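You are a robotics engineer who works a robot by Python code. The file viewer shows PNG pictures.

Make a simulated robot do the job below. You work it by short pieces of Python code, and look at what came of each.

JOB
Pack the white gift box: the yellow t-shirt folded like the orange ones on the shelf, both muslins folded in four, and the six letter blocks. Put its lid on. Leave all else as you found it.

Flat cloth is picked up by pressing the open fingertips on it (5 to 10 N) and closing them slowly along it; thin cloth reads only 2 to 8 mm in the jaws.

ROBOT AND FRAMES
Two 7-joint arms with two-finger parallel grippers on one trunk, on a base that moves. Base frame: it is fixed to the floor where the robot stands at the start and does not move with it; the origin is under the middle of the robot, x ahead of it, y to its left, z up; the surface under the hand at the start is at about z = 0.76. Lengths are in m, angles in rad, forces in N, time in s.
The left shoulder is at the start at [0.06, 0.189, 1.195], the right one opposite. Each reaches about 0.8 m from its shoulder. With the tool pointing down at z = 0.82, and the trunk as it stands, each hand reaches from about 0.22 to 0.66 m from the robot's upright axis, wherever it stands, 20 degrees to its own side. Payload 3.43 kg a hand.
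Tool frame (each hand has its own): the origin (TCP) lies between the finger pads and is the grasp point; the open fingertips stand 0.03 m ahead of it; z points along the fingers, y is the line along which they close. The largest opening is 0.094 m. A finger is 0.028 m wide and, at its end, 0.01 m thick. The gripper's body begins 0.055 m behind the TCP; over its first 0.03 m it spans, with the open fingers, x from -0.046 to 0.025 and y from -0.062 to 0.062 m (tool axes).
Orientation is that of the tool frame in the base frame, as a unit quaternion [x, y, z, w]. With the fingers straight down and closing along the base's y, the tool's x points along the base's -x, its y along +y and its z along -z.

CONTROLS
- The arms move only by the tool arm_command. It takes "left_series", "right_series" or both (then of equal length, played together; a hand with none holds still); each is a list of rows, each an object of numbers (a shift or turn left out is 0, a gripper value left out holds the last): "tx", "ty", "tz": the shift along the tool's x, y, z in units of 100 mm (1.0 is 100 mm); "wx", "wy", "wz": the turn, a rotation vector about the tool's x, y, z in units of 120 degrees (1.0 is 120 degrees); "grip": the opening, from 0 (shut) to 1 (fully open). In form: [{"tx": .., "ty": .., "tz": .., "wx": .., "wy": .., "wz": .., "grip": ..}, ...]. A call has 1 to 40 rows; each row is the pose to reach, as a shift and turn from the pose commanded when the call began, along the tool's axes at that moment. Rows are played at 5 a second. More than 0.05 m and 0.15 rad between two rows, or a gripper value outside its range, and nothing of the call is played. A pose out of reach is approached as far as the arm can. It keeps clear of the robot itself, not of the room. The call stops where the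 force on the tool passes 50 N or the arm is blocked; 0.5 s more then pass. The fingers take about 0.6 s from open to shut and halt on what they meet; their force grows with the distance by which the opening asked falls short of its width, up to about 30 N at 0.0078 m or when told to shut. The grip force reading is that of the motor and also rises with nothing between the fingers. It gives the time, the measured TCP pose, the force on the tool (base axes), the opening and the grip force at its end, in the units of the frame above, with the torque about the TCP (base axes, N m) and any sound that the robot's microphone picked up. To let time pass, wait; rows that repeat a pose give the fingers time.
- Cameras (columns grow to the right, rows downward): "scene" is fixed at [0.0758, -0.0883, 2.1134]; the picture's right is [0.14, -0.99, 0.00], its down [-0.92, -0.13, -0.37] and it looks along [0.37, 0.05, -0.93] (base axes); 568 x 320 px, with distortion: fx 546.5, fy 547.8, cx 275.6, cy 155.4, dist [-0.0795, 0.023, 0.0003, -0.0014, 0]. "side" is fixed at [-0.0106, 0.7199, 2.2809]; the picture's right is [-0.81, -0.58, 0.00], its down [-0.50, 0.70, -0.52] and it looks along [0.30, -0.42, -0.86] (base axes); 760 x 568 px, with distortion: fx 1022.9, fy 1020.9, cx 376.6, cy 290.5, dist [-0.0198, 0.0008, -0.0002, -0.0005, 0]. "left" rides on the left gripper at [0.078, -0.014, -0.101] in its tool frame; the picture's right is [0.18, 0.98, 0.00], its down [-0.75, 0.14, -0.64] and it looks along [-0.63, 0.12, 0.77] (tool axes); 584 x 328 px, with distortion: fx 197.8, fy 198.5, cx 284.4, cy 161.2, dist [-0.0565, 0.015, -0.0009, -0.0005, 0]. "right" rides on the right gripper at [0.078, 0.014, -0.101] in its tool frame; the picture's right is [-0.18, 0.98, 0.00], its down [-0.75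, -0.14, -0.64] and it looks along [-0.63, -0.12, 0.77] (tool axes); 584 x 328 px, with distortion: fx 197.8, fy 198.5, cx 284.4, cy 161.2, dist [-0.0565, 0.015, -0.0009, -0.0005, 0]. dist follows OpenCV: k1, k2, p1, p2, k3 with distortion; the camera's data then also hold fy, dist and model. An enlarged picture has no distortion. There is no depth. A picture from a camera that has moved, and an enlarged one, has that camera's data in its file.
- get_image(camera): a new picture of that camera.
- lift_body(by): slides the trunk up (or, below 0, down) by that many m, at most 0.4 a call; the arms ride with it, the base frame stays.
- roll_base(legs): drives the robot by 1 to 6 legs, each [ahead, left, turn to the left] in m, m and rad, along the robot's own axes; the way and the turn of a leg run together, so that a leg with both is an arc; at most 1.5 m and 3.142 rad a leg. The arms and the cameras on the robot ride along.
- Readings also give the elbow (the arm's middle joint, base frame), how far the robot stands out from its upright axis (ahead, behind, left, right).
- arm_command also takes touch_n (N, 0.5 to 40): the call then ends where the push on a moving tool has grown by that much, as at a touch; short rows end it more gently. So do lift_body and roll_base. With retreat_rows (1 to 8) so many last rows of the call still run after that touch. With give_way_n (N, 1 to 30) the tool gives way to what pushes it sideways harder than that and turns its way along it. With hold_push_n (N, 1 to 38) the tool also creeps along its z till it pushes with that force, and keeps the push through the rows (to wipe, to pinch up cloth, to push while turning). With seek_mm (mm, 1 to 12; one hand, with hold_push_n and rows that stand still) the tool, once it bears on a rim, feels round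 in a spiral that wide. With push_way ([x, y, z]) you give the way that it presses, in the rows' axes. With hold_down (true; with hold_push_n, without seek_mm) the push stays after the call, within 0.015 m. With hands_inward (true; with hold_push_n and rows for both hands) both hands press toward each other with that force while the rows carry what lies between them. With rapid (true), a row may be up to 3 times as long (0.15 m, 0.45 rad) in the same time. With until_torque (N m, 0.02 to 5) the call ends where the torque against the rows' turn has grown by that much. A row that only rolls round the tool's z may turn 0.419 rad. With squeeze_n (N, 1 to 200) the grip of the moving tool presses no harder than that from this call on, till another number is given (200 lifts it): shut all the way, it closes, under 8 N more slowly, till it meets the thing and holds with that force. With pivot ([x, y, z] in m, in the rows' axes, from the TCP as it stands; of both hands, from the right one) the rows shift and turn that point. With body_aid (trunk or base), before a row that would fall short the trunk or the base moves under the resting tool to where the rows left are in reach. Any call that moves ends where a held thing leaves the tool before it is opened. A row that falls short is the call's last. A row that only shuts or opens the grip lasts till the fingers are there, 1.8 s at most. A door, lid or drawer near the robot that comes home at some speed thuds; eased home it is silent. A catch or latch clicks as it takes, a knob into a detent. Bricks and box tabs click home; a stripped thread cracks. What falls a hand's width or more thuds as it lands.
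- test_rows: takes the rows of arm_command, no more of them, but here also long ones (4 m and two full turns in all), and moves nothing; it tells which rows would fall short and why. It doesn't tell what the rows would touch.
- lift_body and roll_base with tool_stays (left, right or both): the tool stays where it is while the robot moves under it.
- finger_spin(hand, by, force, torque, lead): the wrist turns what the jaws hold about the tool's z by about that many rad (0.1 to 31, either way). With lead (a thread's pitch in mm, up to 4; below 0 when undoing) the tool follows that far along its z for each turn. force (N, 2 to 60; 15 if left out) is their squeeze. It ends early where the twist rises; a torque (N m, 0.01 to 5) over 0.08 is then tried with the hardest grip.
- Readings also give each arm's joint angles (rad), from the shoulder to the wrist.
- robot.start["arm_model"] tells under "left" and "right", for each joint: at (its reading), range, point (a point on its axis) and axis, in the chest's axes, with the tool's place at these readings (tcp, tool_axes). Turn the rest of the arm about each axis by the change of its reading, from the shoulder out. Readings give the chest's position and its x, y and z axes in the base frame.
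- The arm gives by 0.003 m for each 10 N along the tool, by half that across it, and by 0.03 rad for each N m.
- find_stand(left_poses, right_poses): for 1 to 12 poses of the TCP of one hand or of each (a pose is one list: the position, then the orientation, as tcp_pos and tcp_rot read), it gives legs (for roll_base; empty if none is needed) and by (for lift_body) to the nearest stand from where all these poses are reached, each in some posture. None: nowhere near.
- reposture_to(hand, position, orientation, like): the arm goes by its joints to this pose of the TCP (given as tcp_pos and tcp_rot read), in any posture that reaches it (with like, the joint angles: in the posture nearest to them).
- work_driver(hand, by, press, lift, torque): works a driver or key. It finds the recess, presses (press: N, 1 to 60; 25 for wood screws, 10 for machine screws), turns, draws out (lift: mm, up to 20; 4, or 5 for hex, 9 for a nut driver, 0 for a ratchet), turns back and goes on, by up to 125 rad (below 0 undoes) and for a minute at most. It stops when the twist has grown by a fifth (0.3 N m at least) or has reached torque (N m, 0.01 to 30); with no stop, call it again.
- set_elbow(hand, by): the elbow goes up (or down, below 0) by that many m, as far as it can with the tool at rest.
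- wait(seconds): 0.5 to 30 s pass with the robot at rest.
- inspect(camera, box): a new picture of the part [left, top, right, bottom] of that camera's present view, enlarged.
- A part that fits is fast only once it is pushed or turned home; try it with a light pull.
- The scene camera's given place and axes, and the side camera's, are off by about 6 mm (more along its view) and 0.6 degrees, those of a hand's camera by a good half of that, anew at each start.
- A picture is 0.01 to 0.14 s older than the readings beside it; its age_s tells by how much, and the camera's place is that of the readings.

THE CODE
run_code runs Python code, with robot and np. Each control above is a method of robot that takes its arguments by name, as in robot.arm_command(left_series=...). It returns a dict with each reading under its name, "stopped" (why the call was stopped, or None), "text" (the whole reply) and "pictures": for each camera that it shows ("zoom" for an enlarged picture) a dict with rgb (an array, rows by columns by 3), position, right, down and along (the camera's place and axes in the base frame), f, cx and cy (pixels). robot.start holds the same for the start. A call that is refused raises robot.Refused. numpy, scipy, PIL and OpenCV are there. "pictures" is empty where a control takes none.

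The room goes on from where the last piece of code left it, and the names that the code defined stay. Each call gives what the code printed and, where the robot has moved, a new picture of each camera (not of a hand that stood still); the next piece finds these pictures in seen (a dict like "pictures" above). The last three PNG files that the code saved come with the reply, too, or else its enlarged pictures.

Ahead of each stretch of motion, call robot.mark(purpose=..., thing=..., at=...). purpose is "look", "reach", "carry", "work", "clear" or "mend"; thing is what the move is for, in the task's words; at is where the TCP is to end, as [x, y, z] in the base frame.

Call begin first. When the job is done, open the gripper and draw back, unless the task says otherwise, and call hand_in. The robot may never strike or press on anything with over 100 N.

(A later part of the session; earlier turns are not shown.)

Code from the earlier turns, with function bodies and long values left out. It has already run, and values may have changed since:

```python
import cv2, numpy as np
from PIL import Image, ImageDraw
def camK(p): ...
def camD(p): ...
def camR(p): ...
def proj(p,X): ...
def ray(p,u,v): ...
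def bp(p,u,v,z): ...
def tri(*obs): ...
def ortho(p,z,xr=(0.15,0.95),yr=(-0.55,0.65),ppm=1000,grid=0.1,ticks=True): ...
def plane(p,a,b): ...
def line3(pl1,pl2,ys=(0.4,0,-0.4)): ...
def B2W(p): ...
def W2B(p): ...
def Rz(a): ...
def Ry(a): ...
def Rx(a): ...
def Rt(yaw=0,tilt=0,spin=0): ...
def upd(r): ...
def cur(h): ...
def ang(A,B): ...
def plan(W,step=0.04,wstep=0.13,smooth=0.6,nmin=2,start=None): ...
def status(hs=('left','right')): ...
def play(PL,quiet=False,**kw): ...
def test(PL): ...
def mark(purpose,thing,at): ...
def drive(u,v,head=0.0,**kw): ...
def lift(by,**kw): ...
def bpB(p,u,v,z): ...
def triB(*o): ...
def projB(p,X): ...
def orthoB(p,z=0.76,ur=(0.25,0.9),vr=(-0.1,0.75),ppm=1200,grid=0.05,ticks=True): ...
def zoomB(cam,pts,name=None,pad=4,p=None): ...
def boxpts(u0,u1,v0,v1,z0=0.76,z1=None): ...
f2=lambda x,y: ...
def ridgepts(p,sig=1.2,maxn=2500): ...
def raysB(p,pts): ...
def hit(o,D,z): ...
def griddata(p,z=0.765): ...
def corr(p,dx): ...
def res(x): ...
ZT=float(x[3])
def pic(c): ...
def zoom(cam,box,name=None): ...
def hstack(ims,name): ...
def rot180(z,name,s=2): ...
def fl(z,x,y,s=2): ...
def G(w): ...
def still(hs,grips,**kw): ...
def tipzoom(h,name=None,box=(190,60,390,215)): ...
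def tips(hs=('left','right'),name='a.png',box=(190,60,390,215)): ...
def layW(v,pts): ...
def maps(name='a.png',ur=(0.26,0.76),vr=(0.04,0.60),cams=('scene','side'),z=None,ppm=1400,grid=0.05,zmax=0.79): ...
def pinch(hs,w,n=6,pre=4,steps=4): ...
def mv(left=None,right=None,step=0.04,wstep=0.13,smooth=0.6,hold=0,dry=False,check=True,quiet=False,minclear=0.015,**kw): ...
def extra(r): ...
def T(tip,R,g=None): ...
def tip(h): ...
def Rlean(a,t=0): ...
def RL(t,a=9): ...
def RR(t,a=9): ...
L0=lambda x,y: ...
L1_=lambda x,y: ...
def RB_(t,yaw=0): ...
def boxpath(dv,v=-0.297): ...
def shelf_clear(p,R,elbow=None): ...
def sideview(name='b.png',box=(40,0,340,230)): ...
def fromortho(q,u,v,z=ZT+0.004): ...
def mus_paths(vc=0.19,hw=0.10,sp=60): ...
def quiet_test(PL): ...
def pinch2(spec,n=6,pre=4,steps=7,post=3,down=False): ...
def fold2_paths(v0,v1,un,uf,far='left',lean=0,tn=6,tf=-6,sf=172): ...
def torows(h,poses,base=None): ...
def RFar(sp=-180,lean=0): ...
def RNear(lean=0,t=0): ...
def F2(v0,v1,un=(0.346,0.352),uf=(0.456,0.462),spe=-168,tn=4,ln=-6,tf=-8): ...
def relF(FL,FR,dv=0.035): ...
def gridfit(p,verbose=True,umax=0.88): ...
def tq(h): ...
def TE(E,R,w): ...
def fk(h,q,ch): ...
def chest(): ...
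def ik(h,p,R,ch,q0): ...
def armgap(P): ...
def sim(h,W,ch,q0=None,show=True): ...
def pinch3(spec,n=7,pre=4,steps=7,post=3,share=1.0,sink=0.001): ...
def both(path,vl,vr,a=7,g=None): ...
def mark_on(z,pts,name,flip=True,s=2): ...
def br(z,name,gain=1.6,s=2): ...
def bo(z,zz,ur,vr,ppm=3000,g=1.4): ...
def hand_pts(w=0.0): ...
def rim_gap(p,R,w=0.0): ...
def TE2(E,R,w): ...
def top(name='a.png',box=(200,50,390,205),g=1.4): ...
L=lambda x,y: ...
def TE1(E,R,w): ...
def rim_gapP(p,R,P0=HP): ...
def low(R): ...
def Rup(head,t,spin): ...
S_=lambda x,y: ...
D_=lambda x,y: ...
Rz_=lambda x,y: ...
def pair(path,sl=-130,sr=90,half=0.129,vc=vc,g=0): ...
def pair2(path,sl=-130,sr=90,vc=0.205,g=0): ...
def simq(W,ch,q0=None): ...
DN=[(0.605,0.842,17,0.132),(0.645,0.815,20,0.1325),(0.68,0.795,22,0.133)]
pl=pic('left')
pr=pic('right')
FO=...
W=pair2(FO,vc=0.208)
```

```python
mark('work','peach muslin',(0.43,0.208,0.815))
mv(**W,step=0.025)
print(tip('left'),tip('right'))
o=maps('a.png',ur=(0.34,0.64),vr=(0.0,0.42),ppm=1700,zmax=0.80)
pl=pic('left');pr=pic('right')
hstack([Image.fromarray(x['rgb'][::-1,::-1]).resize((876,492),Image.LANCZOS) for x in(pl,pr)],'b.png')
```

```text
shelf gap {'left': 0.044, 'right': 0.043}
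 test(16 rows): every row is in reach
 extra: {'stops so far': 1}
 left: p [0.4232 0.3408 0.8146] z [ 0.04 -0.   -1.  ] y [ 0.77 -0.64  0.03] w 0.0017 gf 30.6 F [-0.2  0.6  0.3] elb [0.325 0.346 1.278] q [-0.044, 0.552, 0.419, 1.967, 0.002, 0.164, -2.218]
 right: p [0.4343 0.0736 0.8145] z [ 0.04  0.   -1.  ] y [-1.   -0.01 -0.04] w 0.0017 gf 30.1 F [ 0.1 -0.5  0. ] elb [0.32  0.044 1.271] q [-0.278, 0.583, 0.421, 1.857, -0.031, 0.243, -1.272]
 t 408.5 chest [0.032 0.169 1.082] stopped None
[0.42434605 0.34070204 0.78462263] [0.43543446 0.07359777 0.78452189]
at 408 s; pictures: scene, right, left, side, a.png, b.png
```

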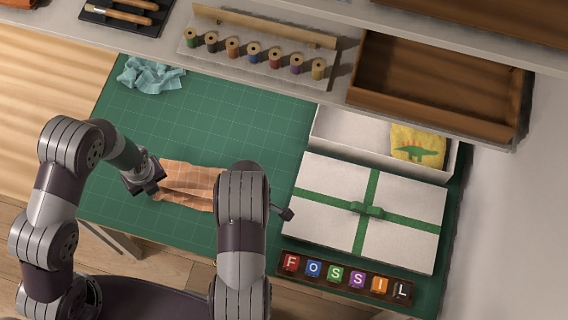

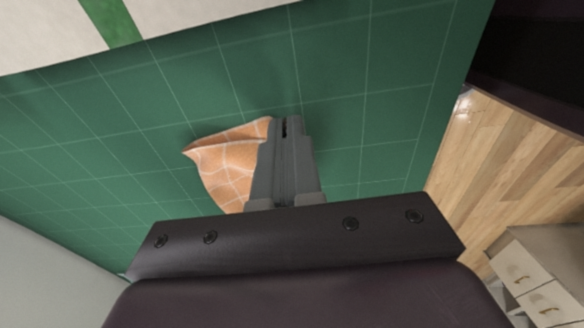

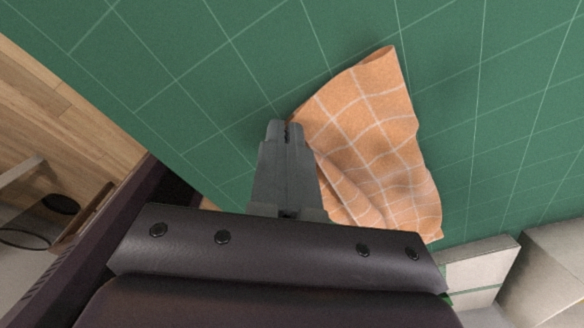

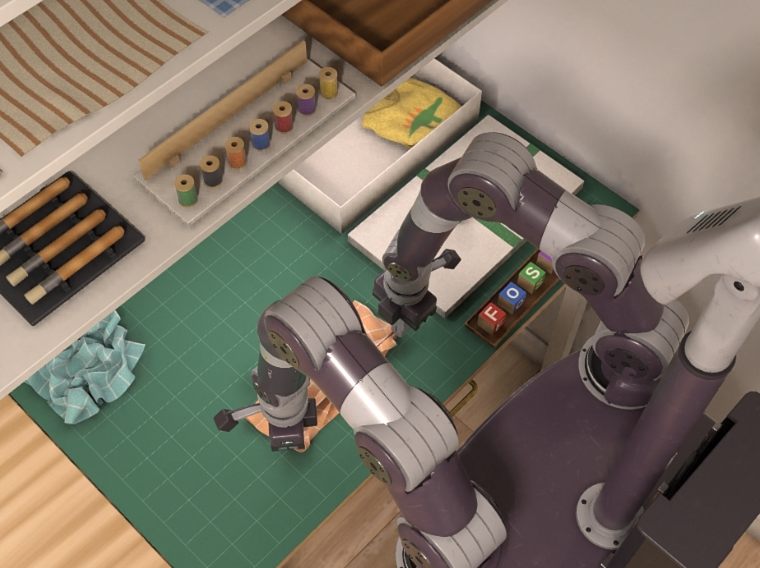

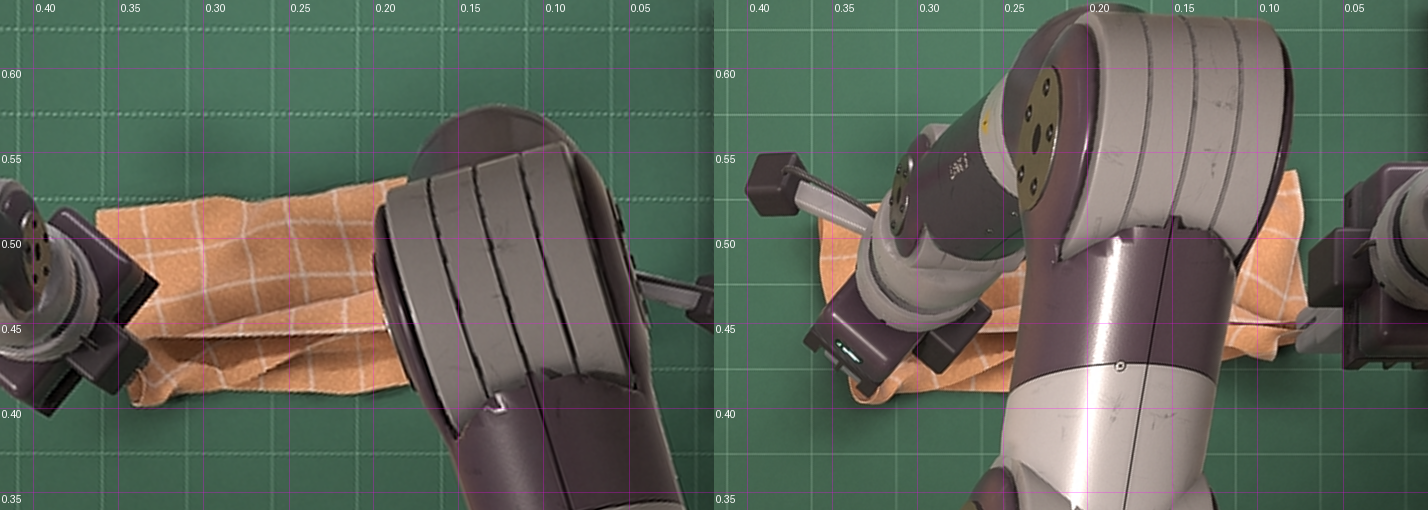

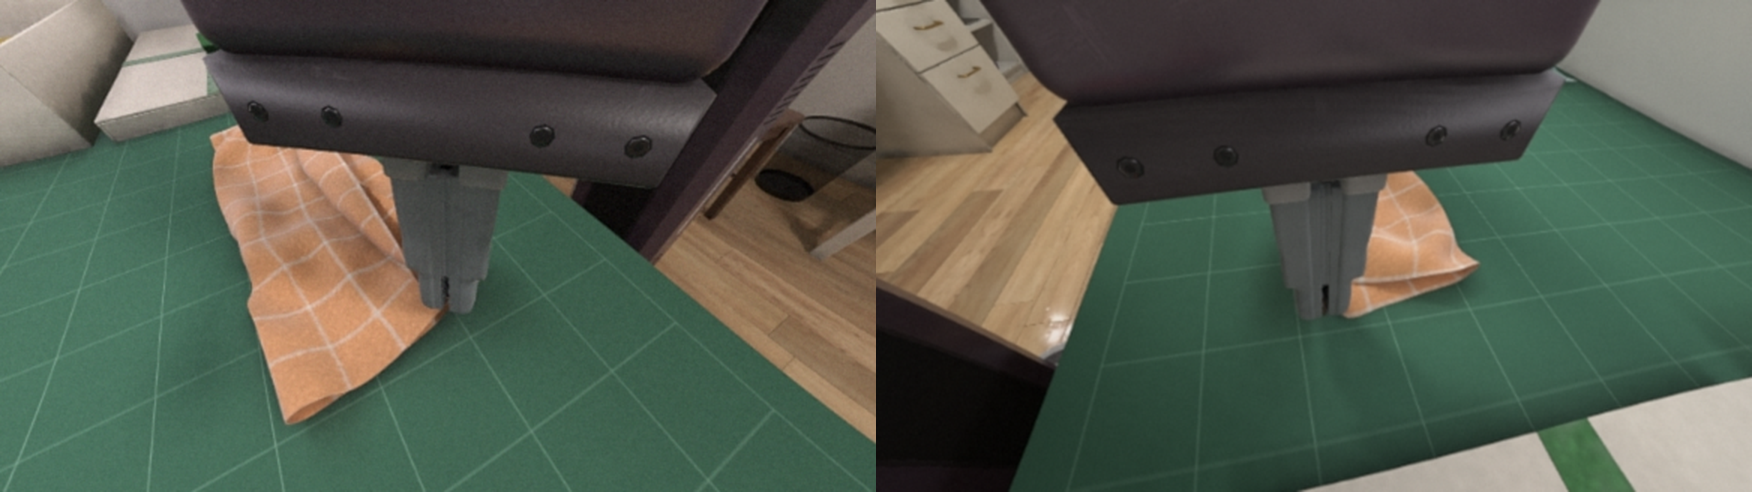

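```python
UN=[(0.445,0.82,4,0.1325),(0.50,0.858,9,0.1325),(0.565,0.86,14,0.1325),(0.625,0.828,19,0.1325),(0.682,0.797,22,0.1335)]
W=pair2(UN,vc=0.208)
W['right']=[(p+np.array([-0.008*i/4,0,0]),R,g) for i,(p,R,g) in enumerate(W['right'])]
W['left']=[(p+np.array([0.008*i/4,0,0]),R,g) for i,(p,R,g) in enumerate(W['left'])]
simq(W,chest())
mark('mend','peach muslin',(0.67,0.208,0.825))
mv(**W,step=0.03)
print(tip('left'),tip('right'))
o=maps('a.png',ur=(0.34,0.72),vr=(0.0,0.42),ppm=1700,zmax=0.80)
```

```text
left q6 [np.float64(0.26), np.float64(0.35), np.float64(0.38), np.float64(0.33), np.float64(0.38)] q4 [np.float64(1.96), np.float64(1.85), np.float64(1.66), np.float64(1.46), np.float64(1.19)] q7 [np.float64(-2.21), np.float64(-2.21), np.float64(-2.21), np.float64(-2.2), np.float64(-2.21)] err 0.0 gap 0.032
right q6 [np.float64(0.31), np.float64(0.39), np.float64(0.4), np.float64(0.35), np.float64(0.38)] q4 [np.float64(1.88), np.float64(1.79), np.float64(1.62), np.float64(1.43), np.float64(1.19)] q7 [np.float64(-1.24), np.float64(-1.23), np.float64(-1.22), np.float64(-1.19), np.float64(-1.22)] err 0.0 gap 0.042
 shelf gap {'left': 0.037, 'right': 0.046}
 test(12 rows): every row is in reach
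 extra: {'stops so far': 1}
 left: p [0.6795 0.3413 0.8245] z [ 0.37  0.   -0.93] y [ 0.71 -0.64  0.28] w 0.0017 gf 29.8 F [-0.4  0.4  0.6] elb [0.388 0.347 1.188] q [-0.026, 1.044, 0.152, 1.182, -0.033, 0.386, -2.213]
 right: p [0.6637 0.0752 0.825 ] z [ 0.37  0.   -0.93] y [-0.93  0.   -0.37] w 0.0017 gf 30.0 F [-0.1 -0.5  0. ] elb [0.379 0.035 1.191] q [-0.195, 1.007, 0.197, 1.189, -0.192, 0.377, -1.215]
 t 411.6 chest [0.033 0.169 1.081] stopped None
[0.69061983 0.34130472 0.79663122] [0.67488219 0.07522963 0.79716468]
at 412 s; pictures: scene, right, left, side, a.png
```

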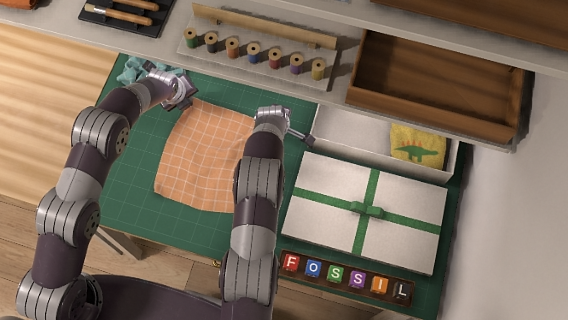

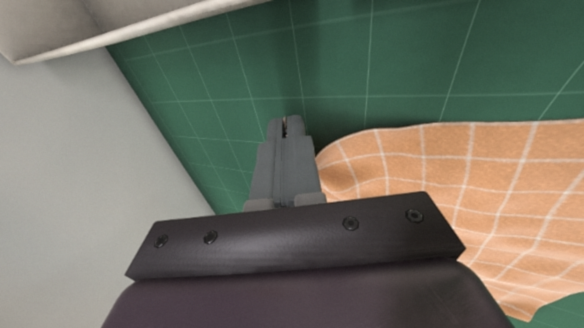

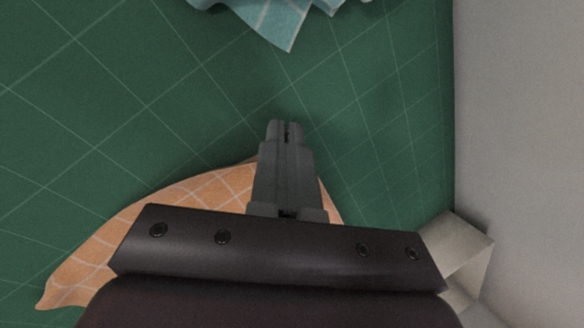

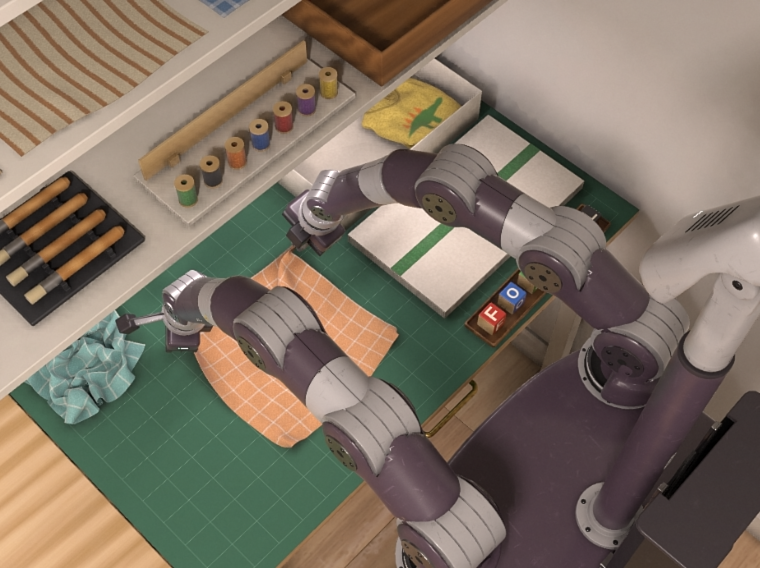

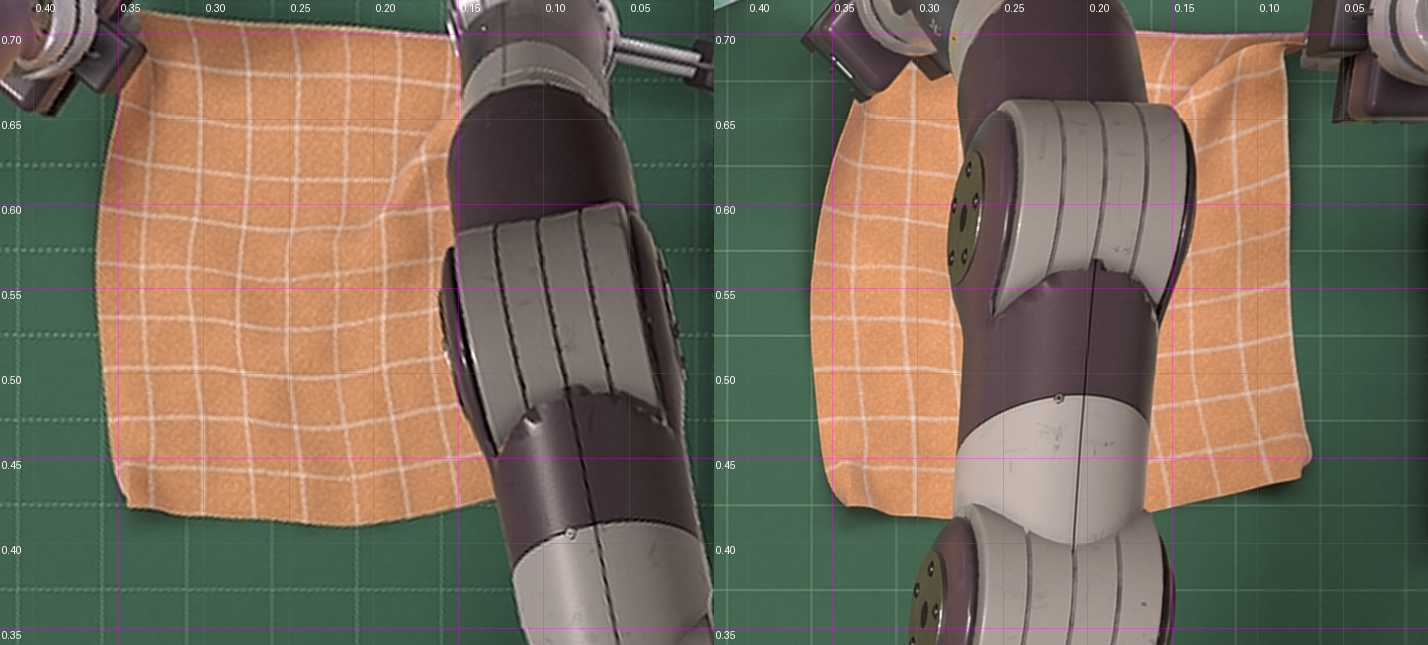

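```python
FO=[(0.66,0.822,22,0.1335),(0.625,0.836,20,0.1335),(0.585,0.836,17,0.1335),(0.54,0.828,13,0.1335)]
W=pair2(FO,vc=0.209)
W['right']=[(p+np.array([-0.006*(1-i/3),0,0]),R,g) for i,(p,R,g) in enumerate(W['right'])]
W['left']=[(p+np.array([0.006*(1-i/3),0,0]),R,g) for i,(p,R,g) in enumerate(W['left'])]
simq(W,chest())
mark('work','peach muslin',(0.425,0.209,0.815))
mv(**W,step=0.02)
print(tip('left'),tip('right'))
o=maps('a.png',ur=(0.34,0.72),vr=(0.0,0.42),ppm=1700,zmax=0.80)
pl=pic('left');pr=pic('right')
hstack([Image.fromarray(x['rgb'][::-1,::-1]).resize((876,492),Image.LANCZOS) for x in(pl,pr)],'b.png')
```

```text
left q6 [np.float64(0.33), np.float64(0.31), np.float64(0.28), np.float64(0.26)] q4 [np.float64(1.32), np.float64(1.48), np.float64(1.61), np.float64(1.73)] q7 [np.float64(-2.21), np.float64(-2.21), np.float64(-2.2), np.float64(-2.2)] err 0.0 gap 0.031
right q6 [np.float64(0.35), np.float64(0.34), np.float64(0.32), np.float64(0.31)] q4 [np.float64(1.3), np.float64(1.43), np.float64(1.55), np.float64(1.65)] q7 [np.float64(-1.18), np.float64(-1.17), np.float64(-1.16), np.float64(-1.17)] err 0.0 gap 0.04
 shelf gap {'left': 0.033, 'right': 0.042}
 test(10 rows): every row is in reach
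 extra: {'stops so far': 1}
 left: p [0.5323 0.342  0.8571] z [ 0.23 -0.   -0.97] y [ 0.74 -0.64  0.18] w 0.0017 gf 30.4 F [-0.1  0.4  0.6] elb [0.327 0.348 1.282] q [-0.033, 0.59, 0.337, 1.735, -0.033, 0.246, -2.201]
 right: p [0.5324 0.075  0.8576] z [ 0.22  0.   -0.97] y [-0.97 -0.   -0.22] w 0.0017 gf 30.3 F [-0.2 -0.7  0.1] elb [0.323 0.035 1.275] q [-0.241, 0.609, 0.349, 1.656, -0.173, 0.307, -1.176]
 t 413.9 chest [0.033 0.169 1.082] stopped None
[0.53924795 0.34197819 0.82791999] [0.53915777 0.07504612 0.82836198]
at 414 s; pictures: scene, right, left, side, a.png, b.png
```

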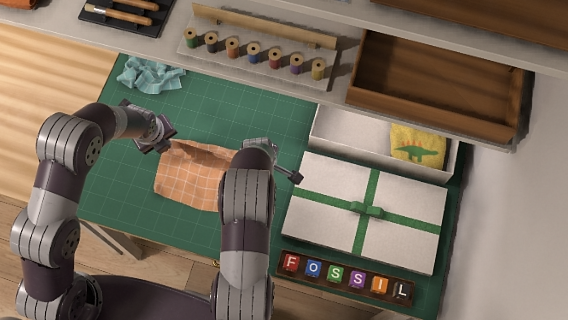

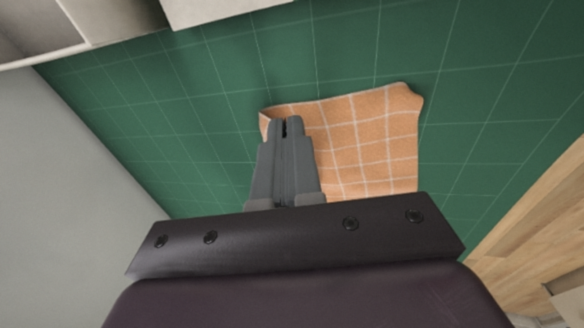

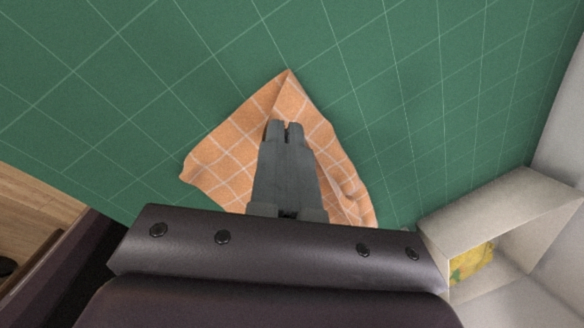

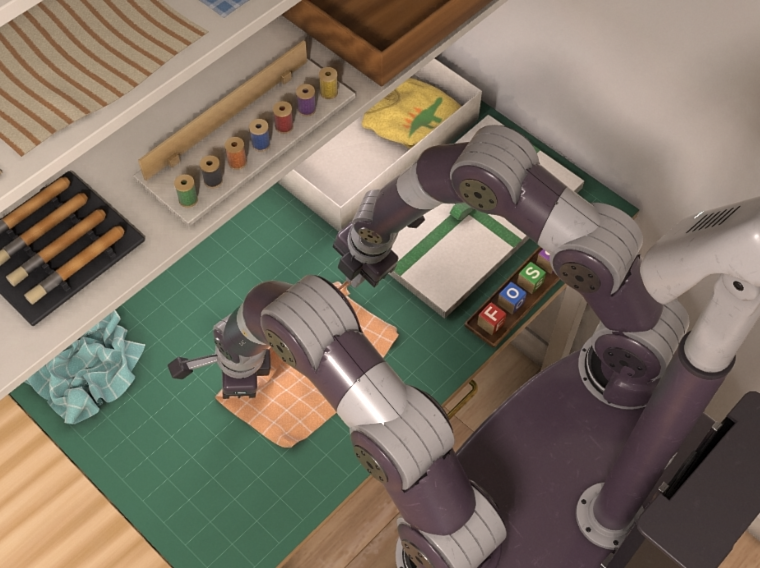

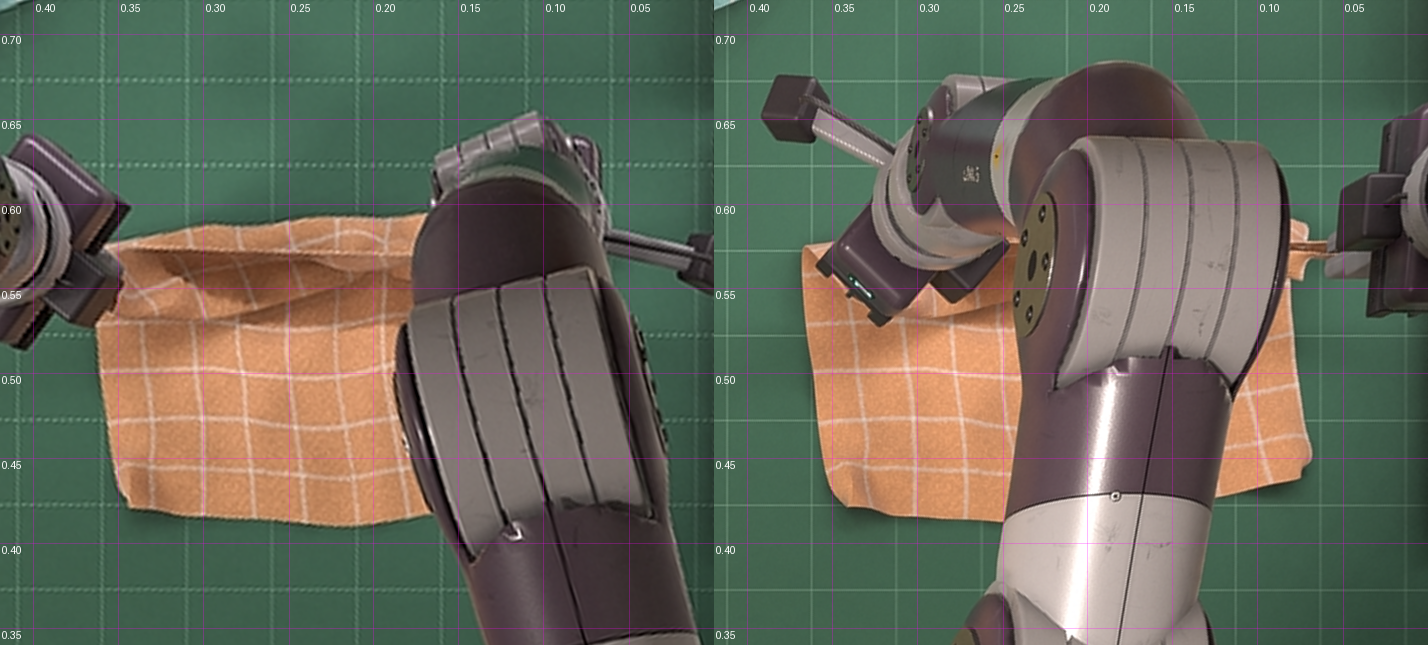

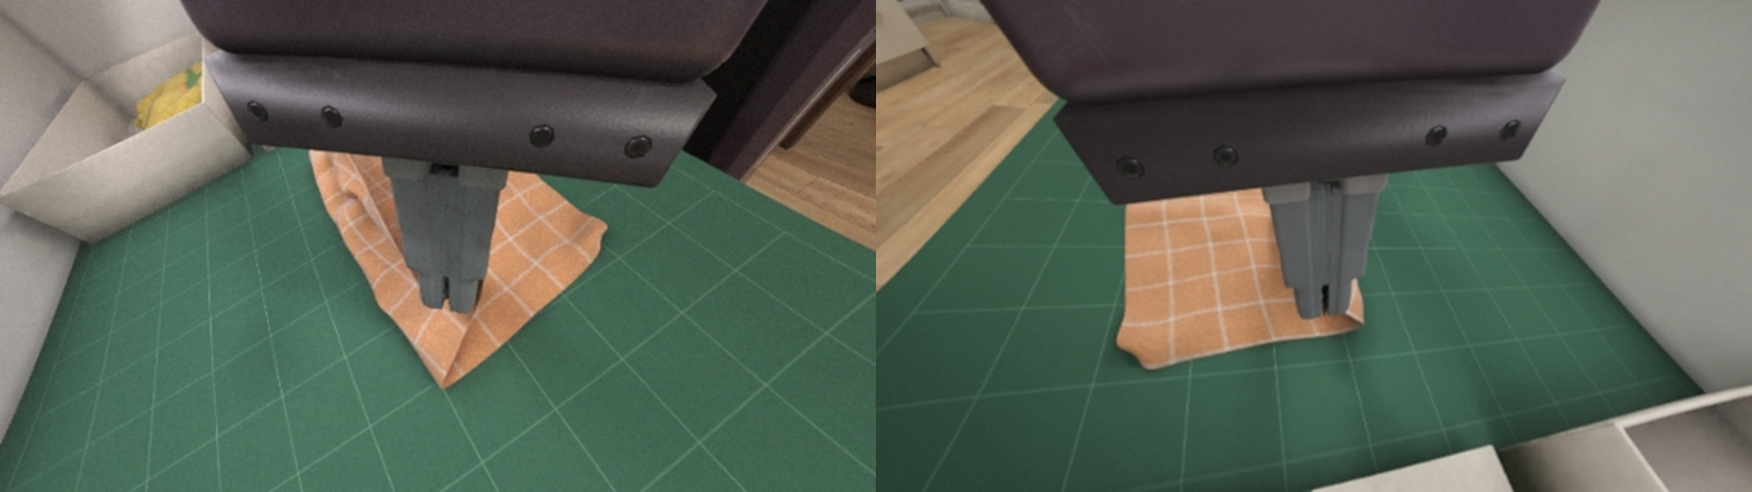

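```python
FO=[(0.495,0.818,9,0.1335),(0.455,0.803,5,0.1335),(0.425,0.786,2,0.1335)]
W=pair2(FO,vc=0.21)
W['right']=[(p+np.array([0.008*(i+1)/3,0,0]),R,g) for i,(p,R,g) in enumerate(W['right'])]
simq(W,chest())
mv(**W,step=0.02)
print(tip('left'),tip('right'))
o=maps('a.png',ur=(0.34,0.64),vr=(0.0,0.42),ppm=1700,zmax=0.80)
pl=pic('left');pr=pic('right')
hstack([Image.fromarray(x['rgb'][::-1,::-1]).resize((876,492),Image.LANCZOS) for x in(pl,pr)],'b.png')
```

```text
left q6 [np.float64(0.24), np.float64(0.22), np.float64(0.18)] q4 [np.float64(1.82), np.float64(1.9), np.float64(1.94)] q7 [np.float64(-2.21), np.float64(-2.22), np.float64(-2.22)] err 0.0 gap 0.13
right q6 [np.float64(0.3), np.float64(0.28), np.float64(0.26)] q4 [np.float64(1.74), np.float64(1.8), np.float64(1.84)] q7 [np.float64(-1.19), np.float64(-1.22), np.float64(-1.25)] err 0.0 gap 0.127
 shelf gap {'left': 0.108, 'right': 0.106}
 test(7 rows): every row is in reach
 extra: {'stops so far': 1}
 left: p [0.4243 0.3435 0.8161] z [ 0.04  0.   -1.  ] y [ 0.77 -0.64  0.03] w 0.0017 gf 30.5 F [0.  0.4 0.6] elb [0.323 0.347 1.278] q [-0.038, 0.529, 0.454, 1.937, -0.024, 0.183, -2.201]
 right: p [0.4318 0.0778 0.8155] z [ 0.04 -0.   -1.  ] y [-1.    0.01 -0.04] w 0.0017 gf 29.8 F [-0.  -0.6  0. ] elb [0.317 0.047 1.271] q [-0.293, 0.562, 0.452, 1.843, -0.059, 0.248, -1.22]
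 t 416.2 chest [0.032 0.169 1.082] stopped None
[0.42539663 0.34354284 0.78611922] [0.43296397 0.07775707 0.785524  ]
at 416 s; pictures: scene, right, left, side, a.png, b.png
```

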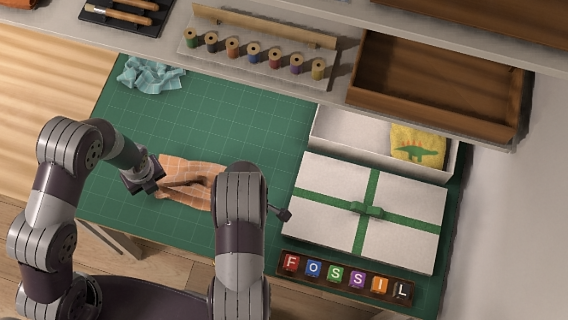

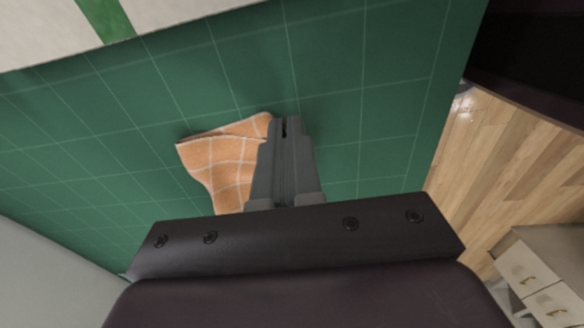

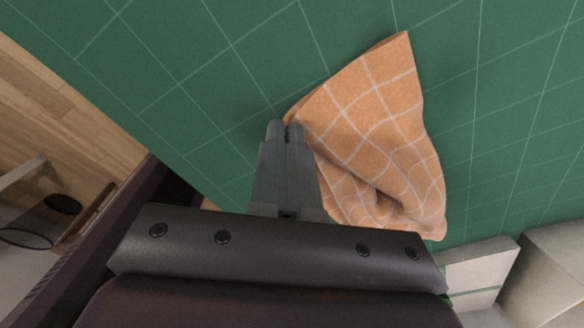

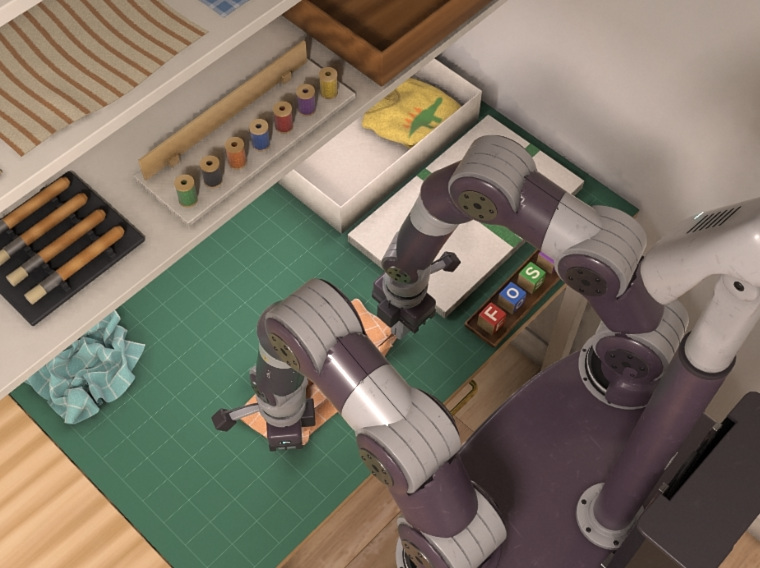

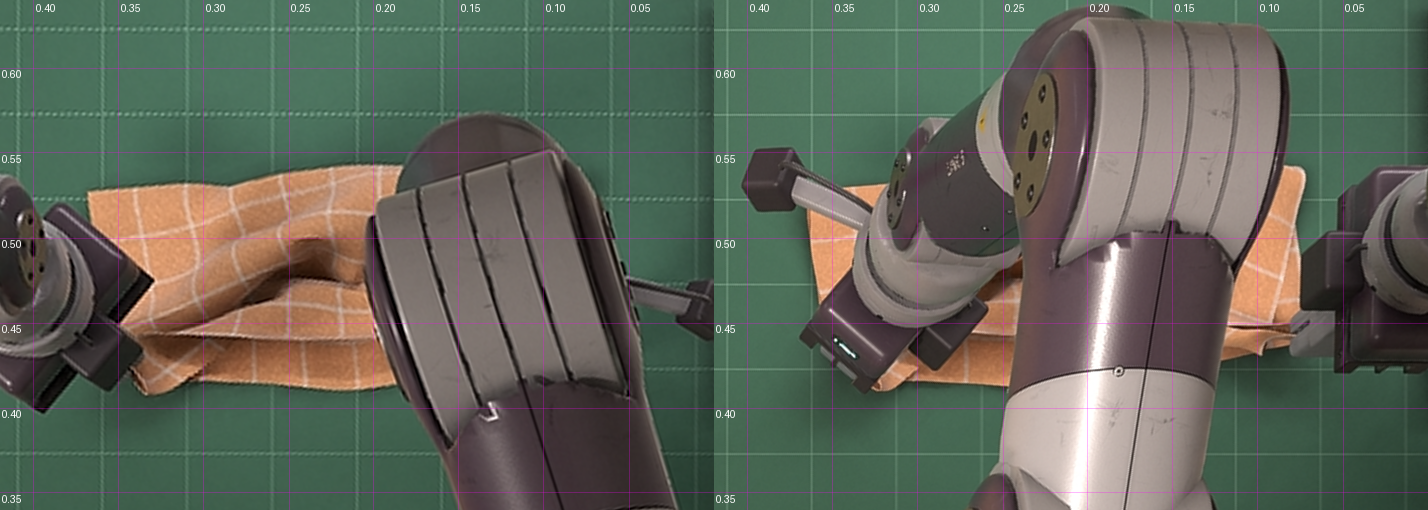

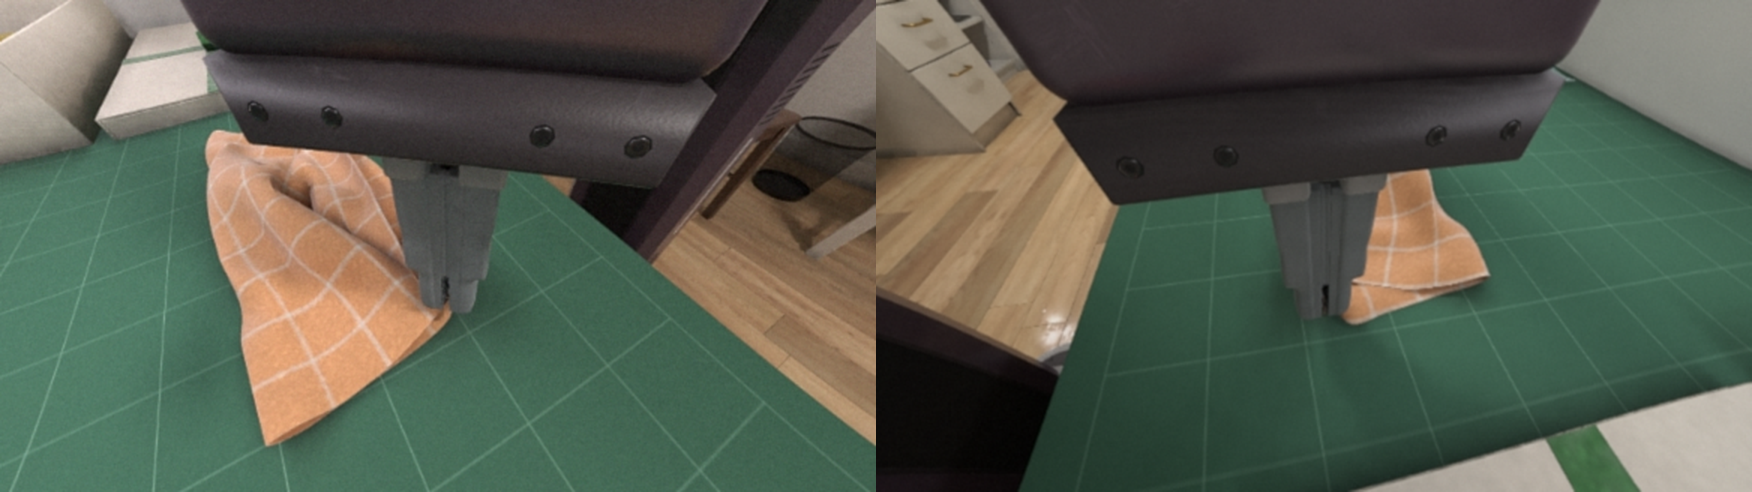

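```python
z1=zoomB('scene',boxpts(0.39,0.50,0.22,0.38,ZT,0.80))
z2=zoomB('side',boxpts(0.40,0.50,0.04,0.15,ZT,0.80))
z3=zoomB('side',boxpts(0.39,0.48,0.27,0.38,ZT,0.80))
hstack([Image.fromarray(z['rgb']).resize((int(z['rgb'].shape[1]*500/z['rgb'].shape[0]),500),Image.LANCZOS) for z in(z1,z2)],'a.png')
zl=zoom('left',(250,80,360,190));zr=zoom('right',(200,85,310,195))
hstack([Image.fromarray(np.clip(z['rgb'][::-1,::-1]*1.2,0,255).astype(np.uint8)).resize((876,492),Image.LANCZOS) for z in(zl,zr)],'b.png')
Image.fromarray(z3['rgb']).save('c.png')
```

```text
at 416 s; pictures: a.png, b.png, c.png
```

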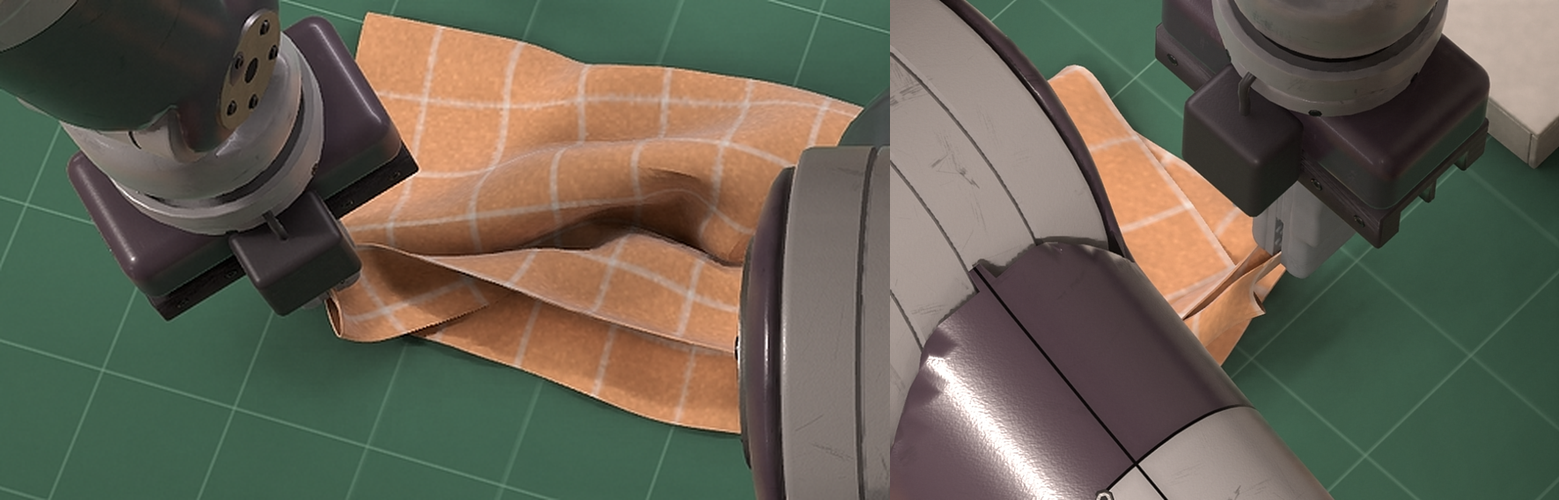

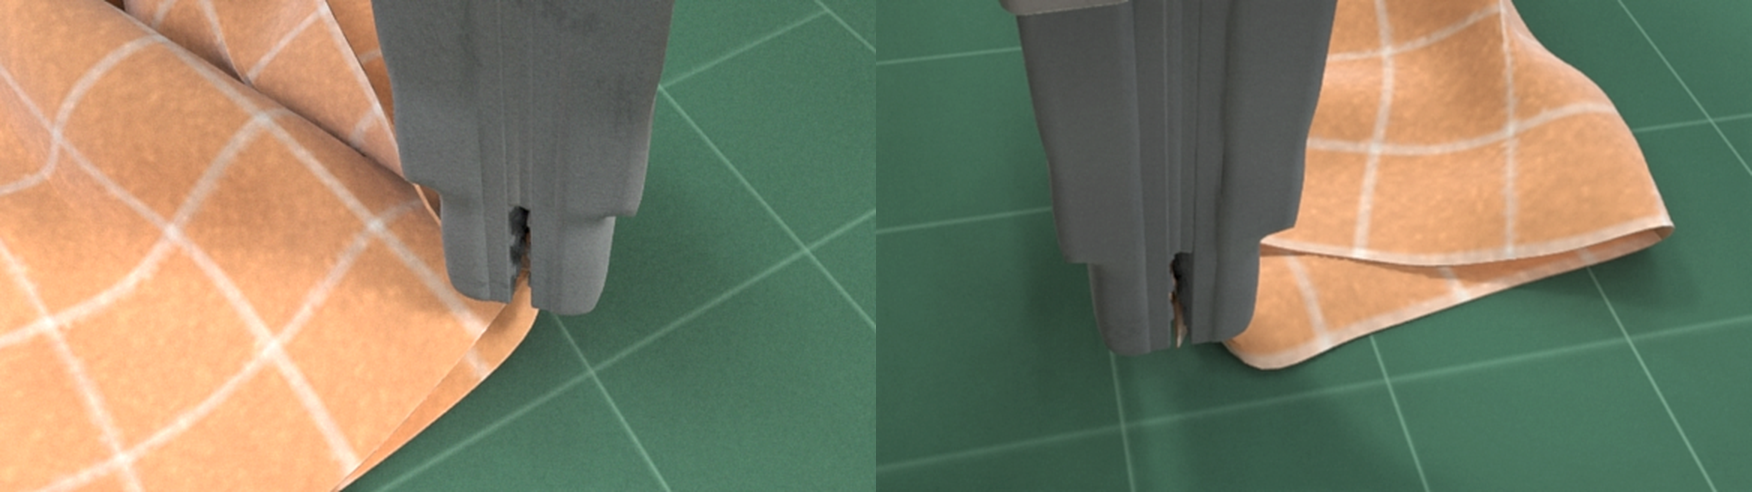

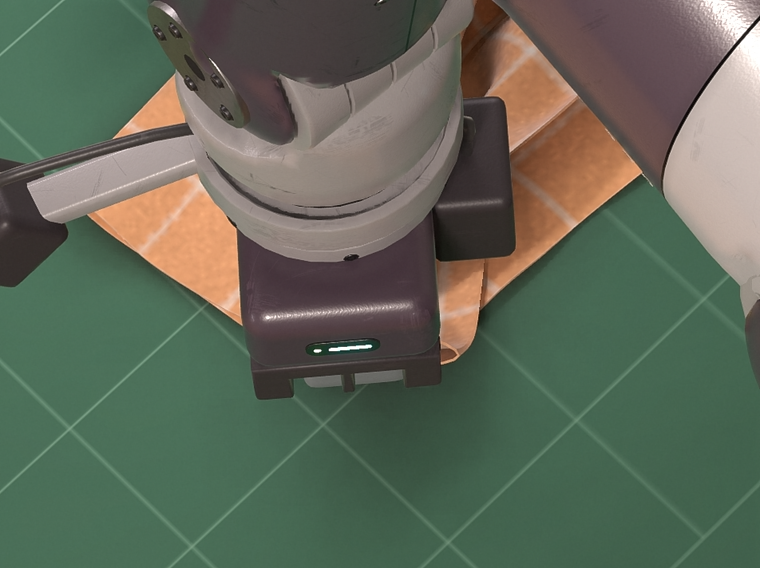

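```python
UN=[(0.445,0.82,4,0.1325),(0.50,0.858,9,0.1325),(0.565,0.86,14,0.1325),(0.625,0.826,19,0.133),(0.668,0.795,22,0.134),(0.688,0.777,22,0.135)]
W=pair2(UN,vc=0.21)
W['right']=[(p+np.array([-0.005*i/5,0,0]),R,g) for i,(p,R,g) in enumerate(W['right'])]
W['left']=[(p+np.array([0.007*i/5,0,0]),R,g) for i,(p,R,g) in enumerate(W['left'])]
simq(W,chest())
mark('mend','peach muslin',(0.677,0.21,0.805))
mv(**W,step=0.03)
print(tip('left'),tip('right'))
o=maps('a.png',ur=(0.34,0.76),vr=(0.0,0.42),ppm=1600,zmax=0.80)
```

```text
left q6 [np.float64(0.26), np.float64(0.36), np.float64(0.38), np.float64(0.32), np.float64(0.32), np.float64(0.38)] q4 [np.float64(1.93), np.float64(1.83), np.float64(1.64), np.float64(1.44), np.float64(1.25), np.float64(1.12)] q7 [np.float64(-2.22), np.float64(-2.22), np.float64(-2.22), np.float64(-2.21), np.float64(-2.22), np.float64(-2.23)] err 0.0 gap 0.041
right q6 [np.float64(0.31), np.float64(0.4), np.float64(0.41), np.float64(0.36), np.float64(0.35), np.float64(0.39)] q4 [np.float64(1.86), np.float64(1.76), np.float64(1.59), np.float64(1.4), np.float64(1.22), np.float64(1.1)] q7 [np.float64(-1.23), np.float64(-1.22), np.float64(-1.22), np.float64(-1.19), np.float64(-1.18), np.float64(-1.23)] err 0.0 gap 0.049
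 shelf gap {'left': 0.044, 'right': 0.05}
 test(12 rows): every row is in reach
 extra: {'stops so far': 1}
 left: p [0.6844 0.3456 0.8054] z [ 0.37 -0.   -0.93] y [ 0.71 -0.64  0.29] w 0.0017 gf 30.1 F [0.3 0.6 3.1] elb [0.394 0.35  1.17 ] q [-0.017, 1.093, 0.176, 1.112, -0.017, 0.379, -2.232]
 right: p [0.6726 0.0756 0.804 ] z [ 0.37  0.   -0.93] y [-0.93 -0.   -0.37] w 0.0017 gf 30.2 F [-0.7  0.1  0. ] elb [0.387 0.035 1.168] q [-0.19, 1.086, 0.197, 1.093, -0.166, 0.398, -1.244]
 t 419.2 chest [0.033 0.169 1.082] stopped None
[0.6955192  0.3455181  0.77755252] [0.68359863 0.07579476 0.77608223]
at 419 s; pictures: scene, right, left, side, a.png
```

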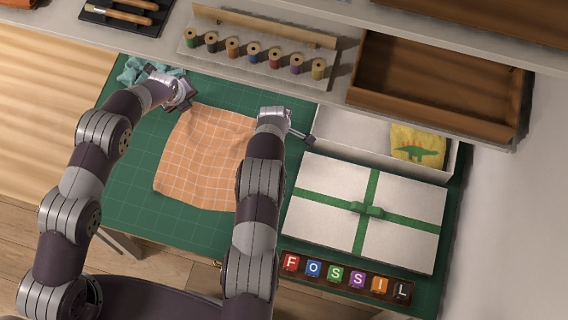

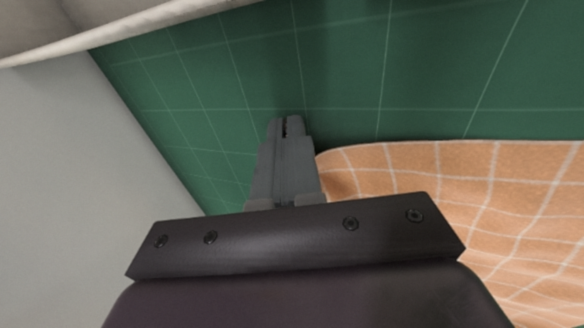

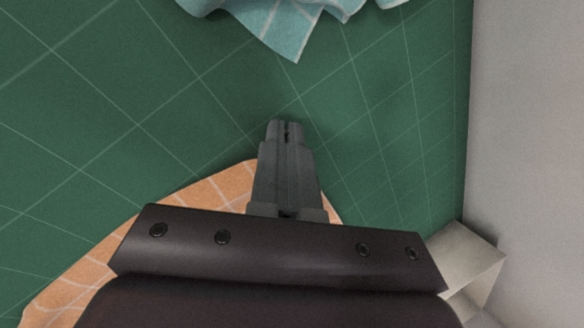

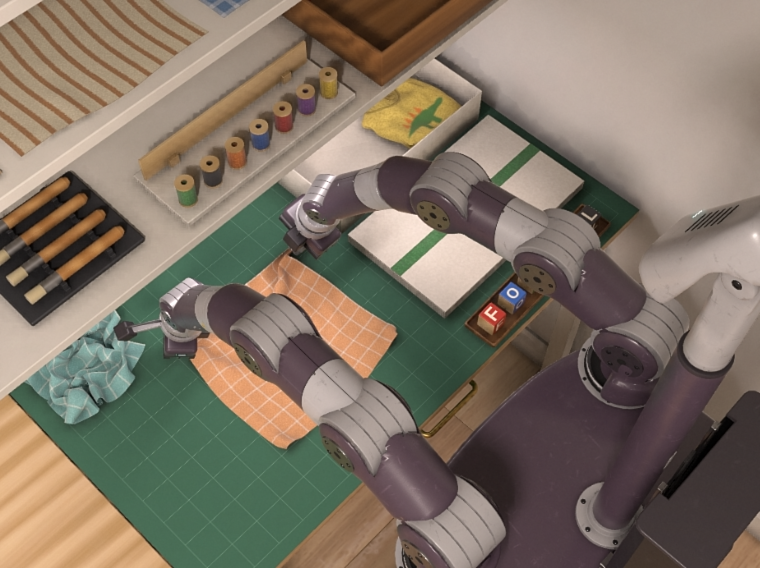

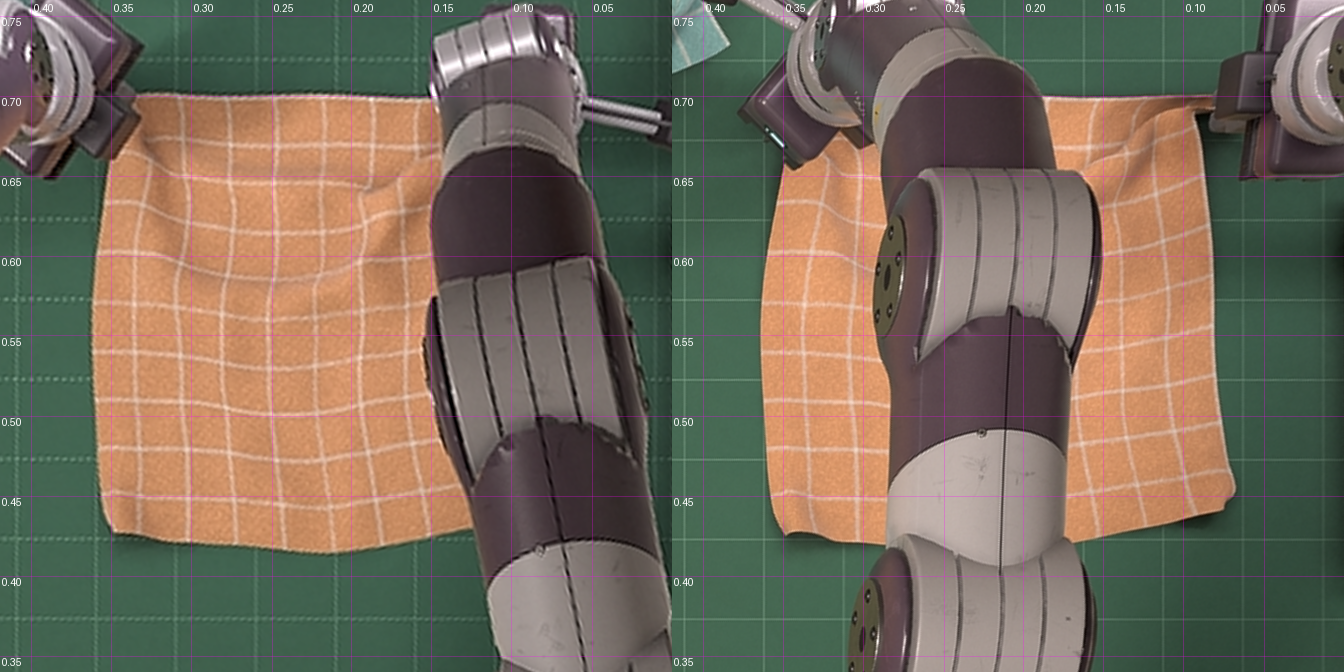

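```python
RL22=Rt(0,22,-130);RR22=Rt(0,22,90)
L=[T((0.699,0.347,0.778),RL22,G(0.014)),T((0.722,0.358,0.778),RL22,G(0.016)),T((0.715,0.36,0.80),Rt(0,24,-127),G(0.025)),T((0.65,0.355,0.818),Rt(0,21,-112),G(0.04)),T((0.585,0.35,0.81),Rt(0,9,-95),G(0.05)),T((0.566,0.349,0.795),Rt(0,2,-90),G(0.05))]
R_=[T((0.69,0.0755,0.776),RR22,G(0.014)),T((0.722,0.074,0.776),RR22,G(0.016)),T((0.715,0.076,0.80),Rt(0,24,90),G(0.025)),T((0.655,0.087,0.818),Rt(0,22,90),G(0.04)),T((0.597,0.097,0.81),Rt(0,11,90),G(0.05)),T((0.579,0.10,0.795),Rt(0,3,90),G(0.05))]
W=dict(left=L,right=R_);simq(W,chest());print([rim_gap(*w[:2]) for w in R_])
```

```text
left q6 [np.float64(0.39), np.float64(0.49), np.float64(0.42), np.float64(0.31), np.float64(0.47), np.float64(0.6)] q4 [np.float64(1.08), np.float64(0.94), np.float64(1.06), np.float64(1.36), np.float64(1.46), np.float64(1.41)] q7 [np.float64(-2.23), np.float64(-2.27), np.float64(-2.23), np.float64(-1.95), np.float64(-1.64), np.float64(-1.55)] err 0.0 gap 0.023
right q6 [np.float64(0.41), np.float64(0.55), np.float64(0.48), np.float64(0.36), np.float64(0.51), np.float64(0.67)] q4 [np.float64(1.06), np.float64(0.85), np.float64(0.98), np.float64(1.27), np.float64(1.34), np.float64(1.27)] q7 [np.float64(-1.24), np.float64(-1.31), np.float64(-1.26), np.float64(-1.14), np.float64(-1.24), np.float64(-1.31)] err 0.0 gap 0.025
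[0.0315, 0.0198, 0.0431, 0.081, 0.0892, 0.0746]
at 419 s; pictures: none, as the robot has not moved
```

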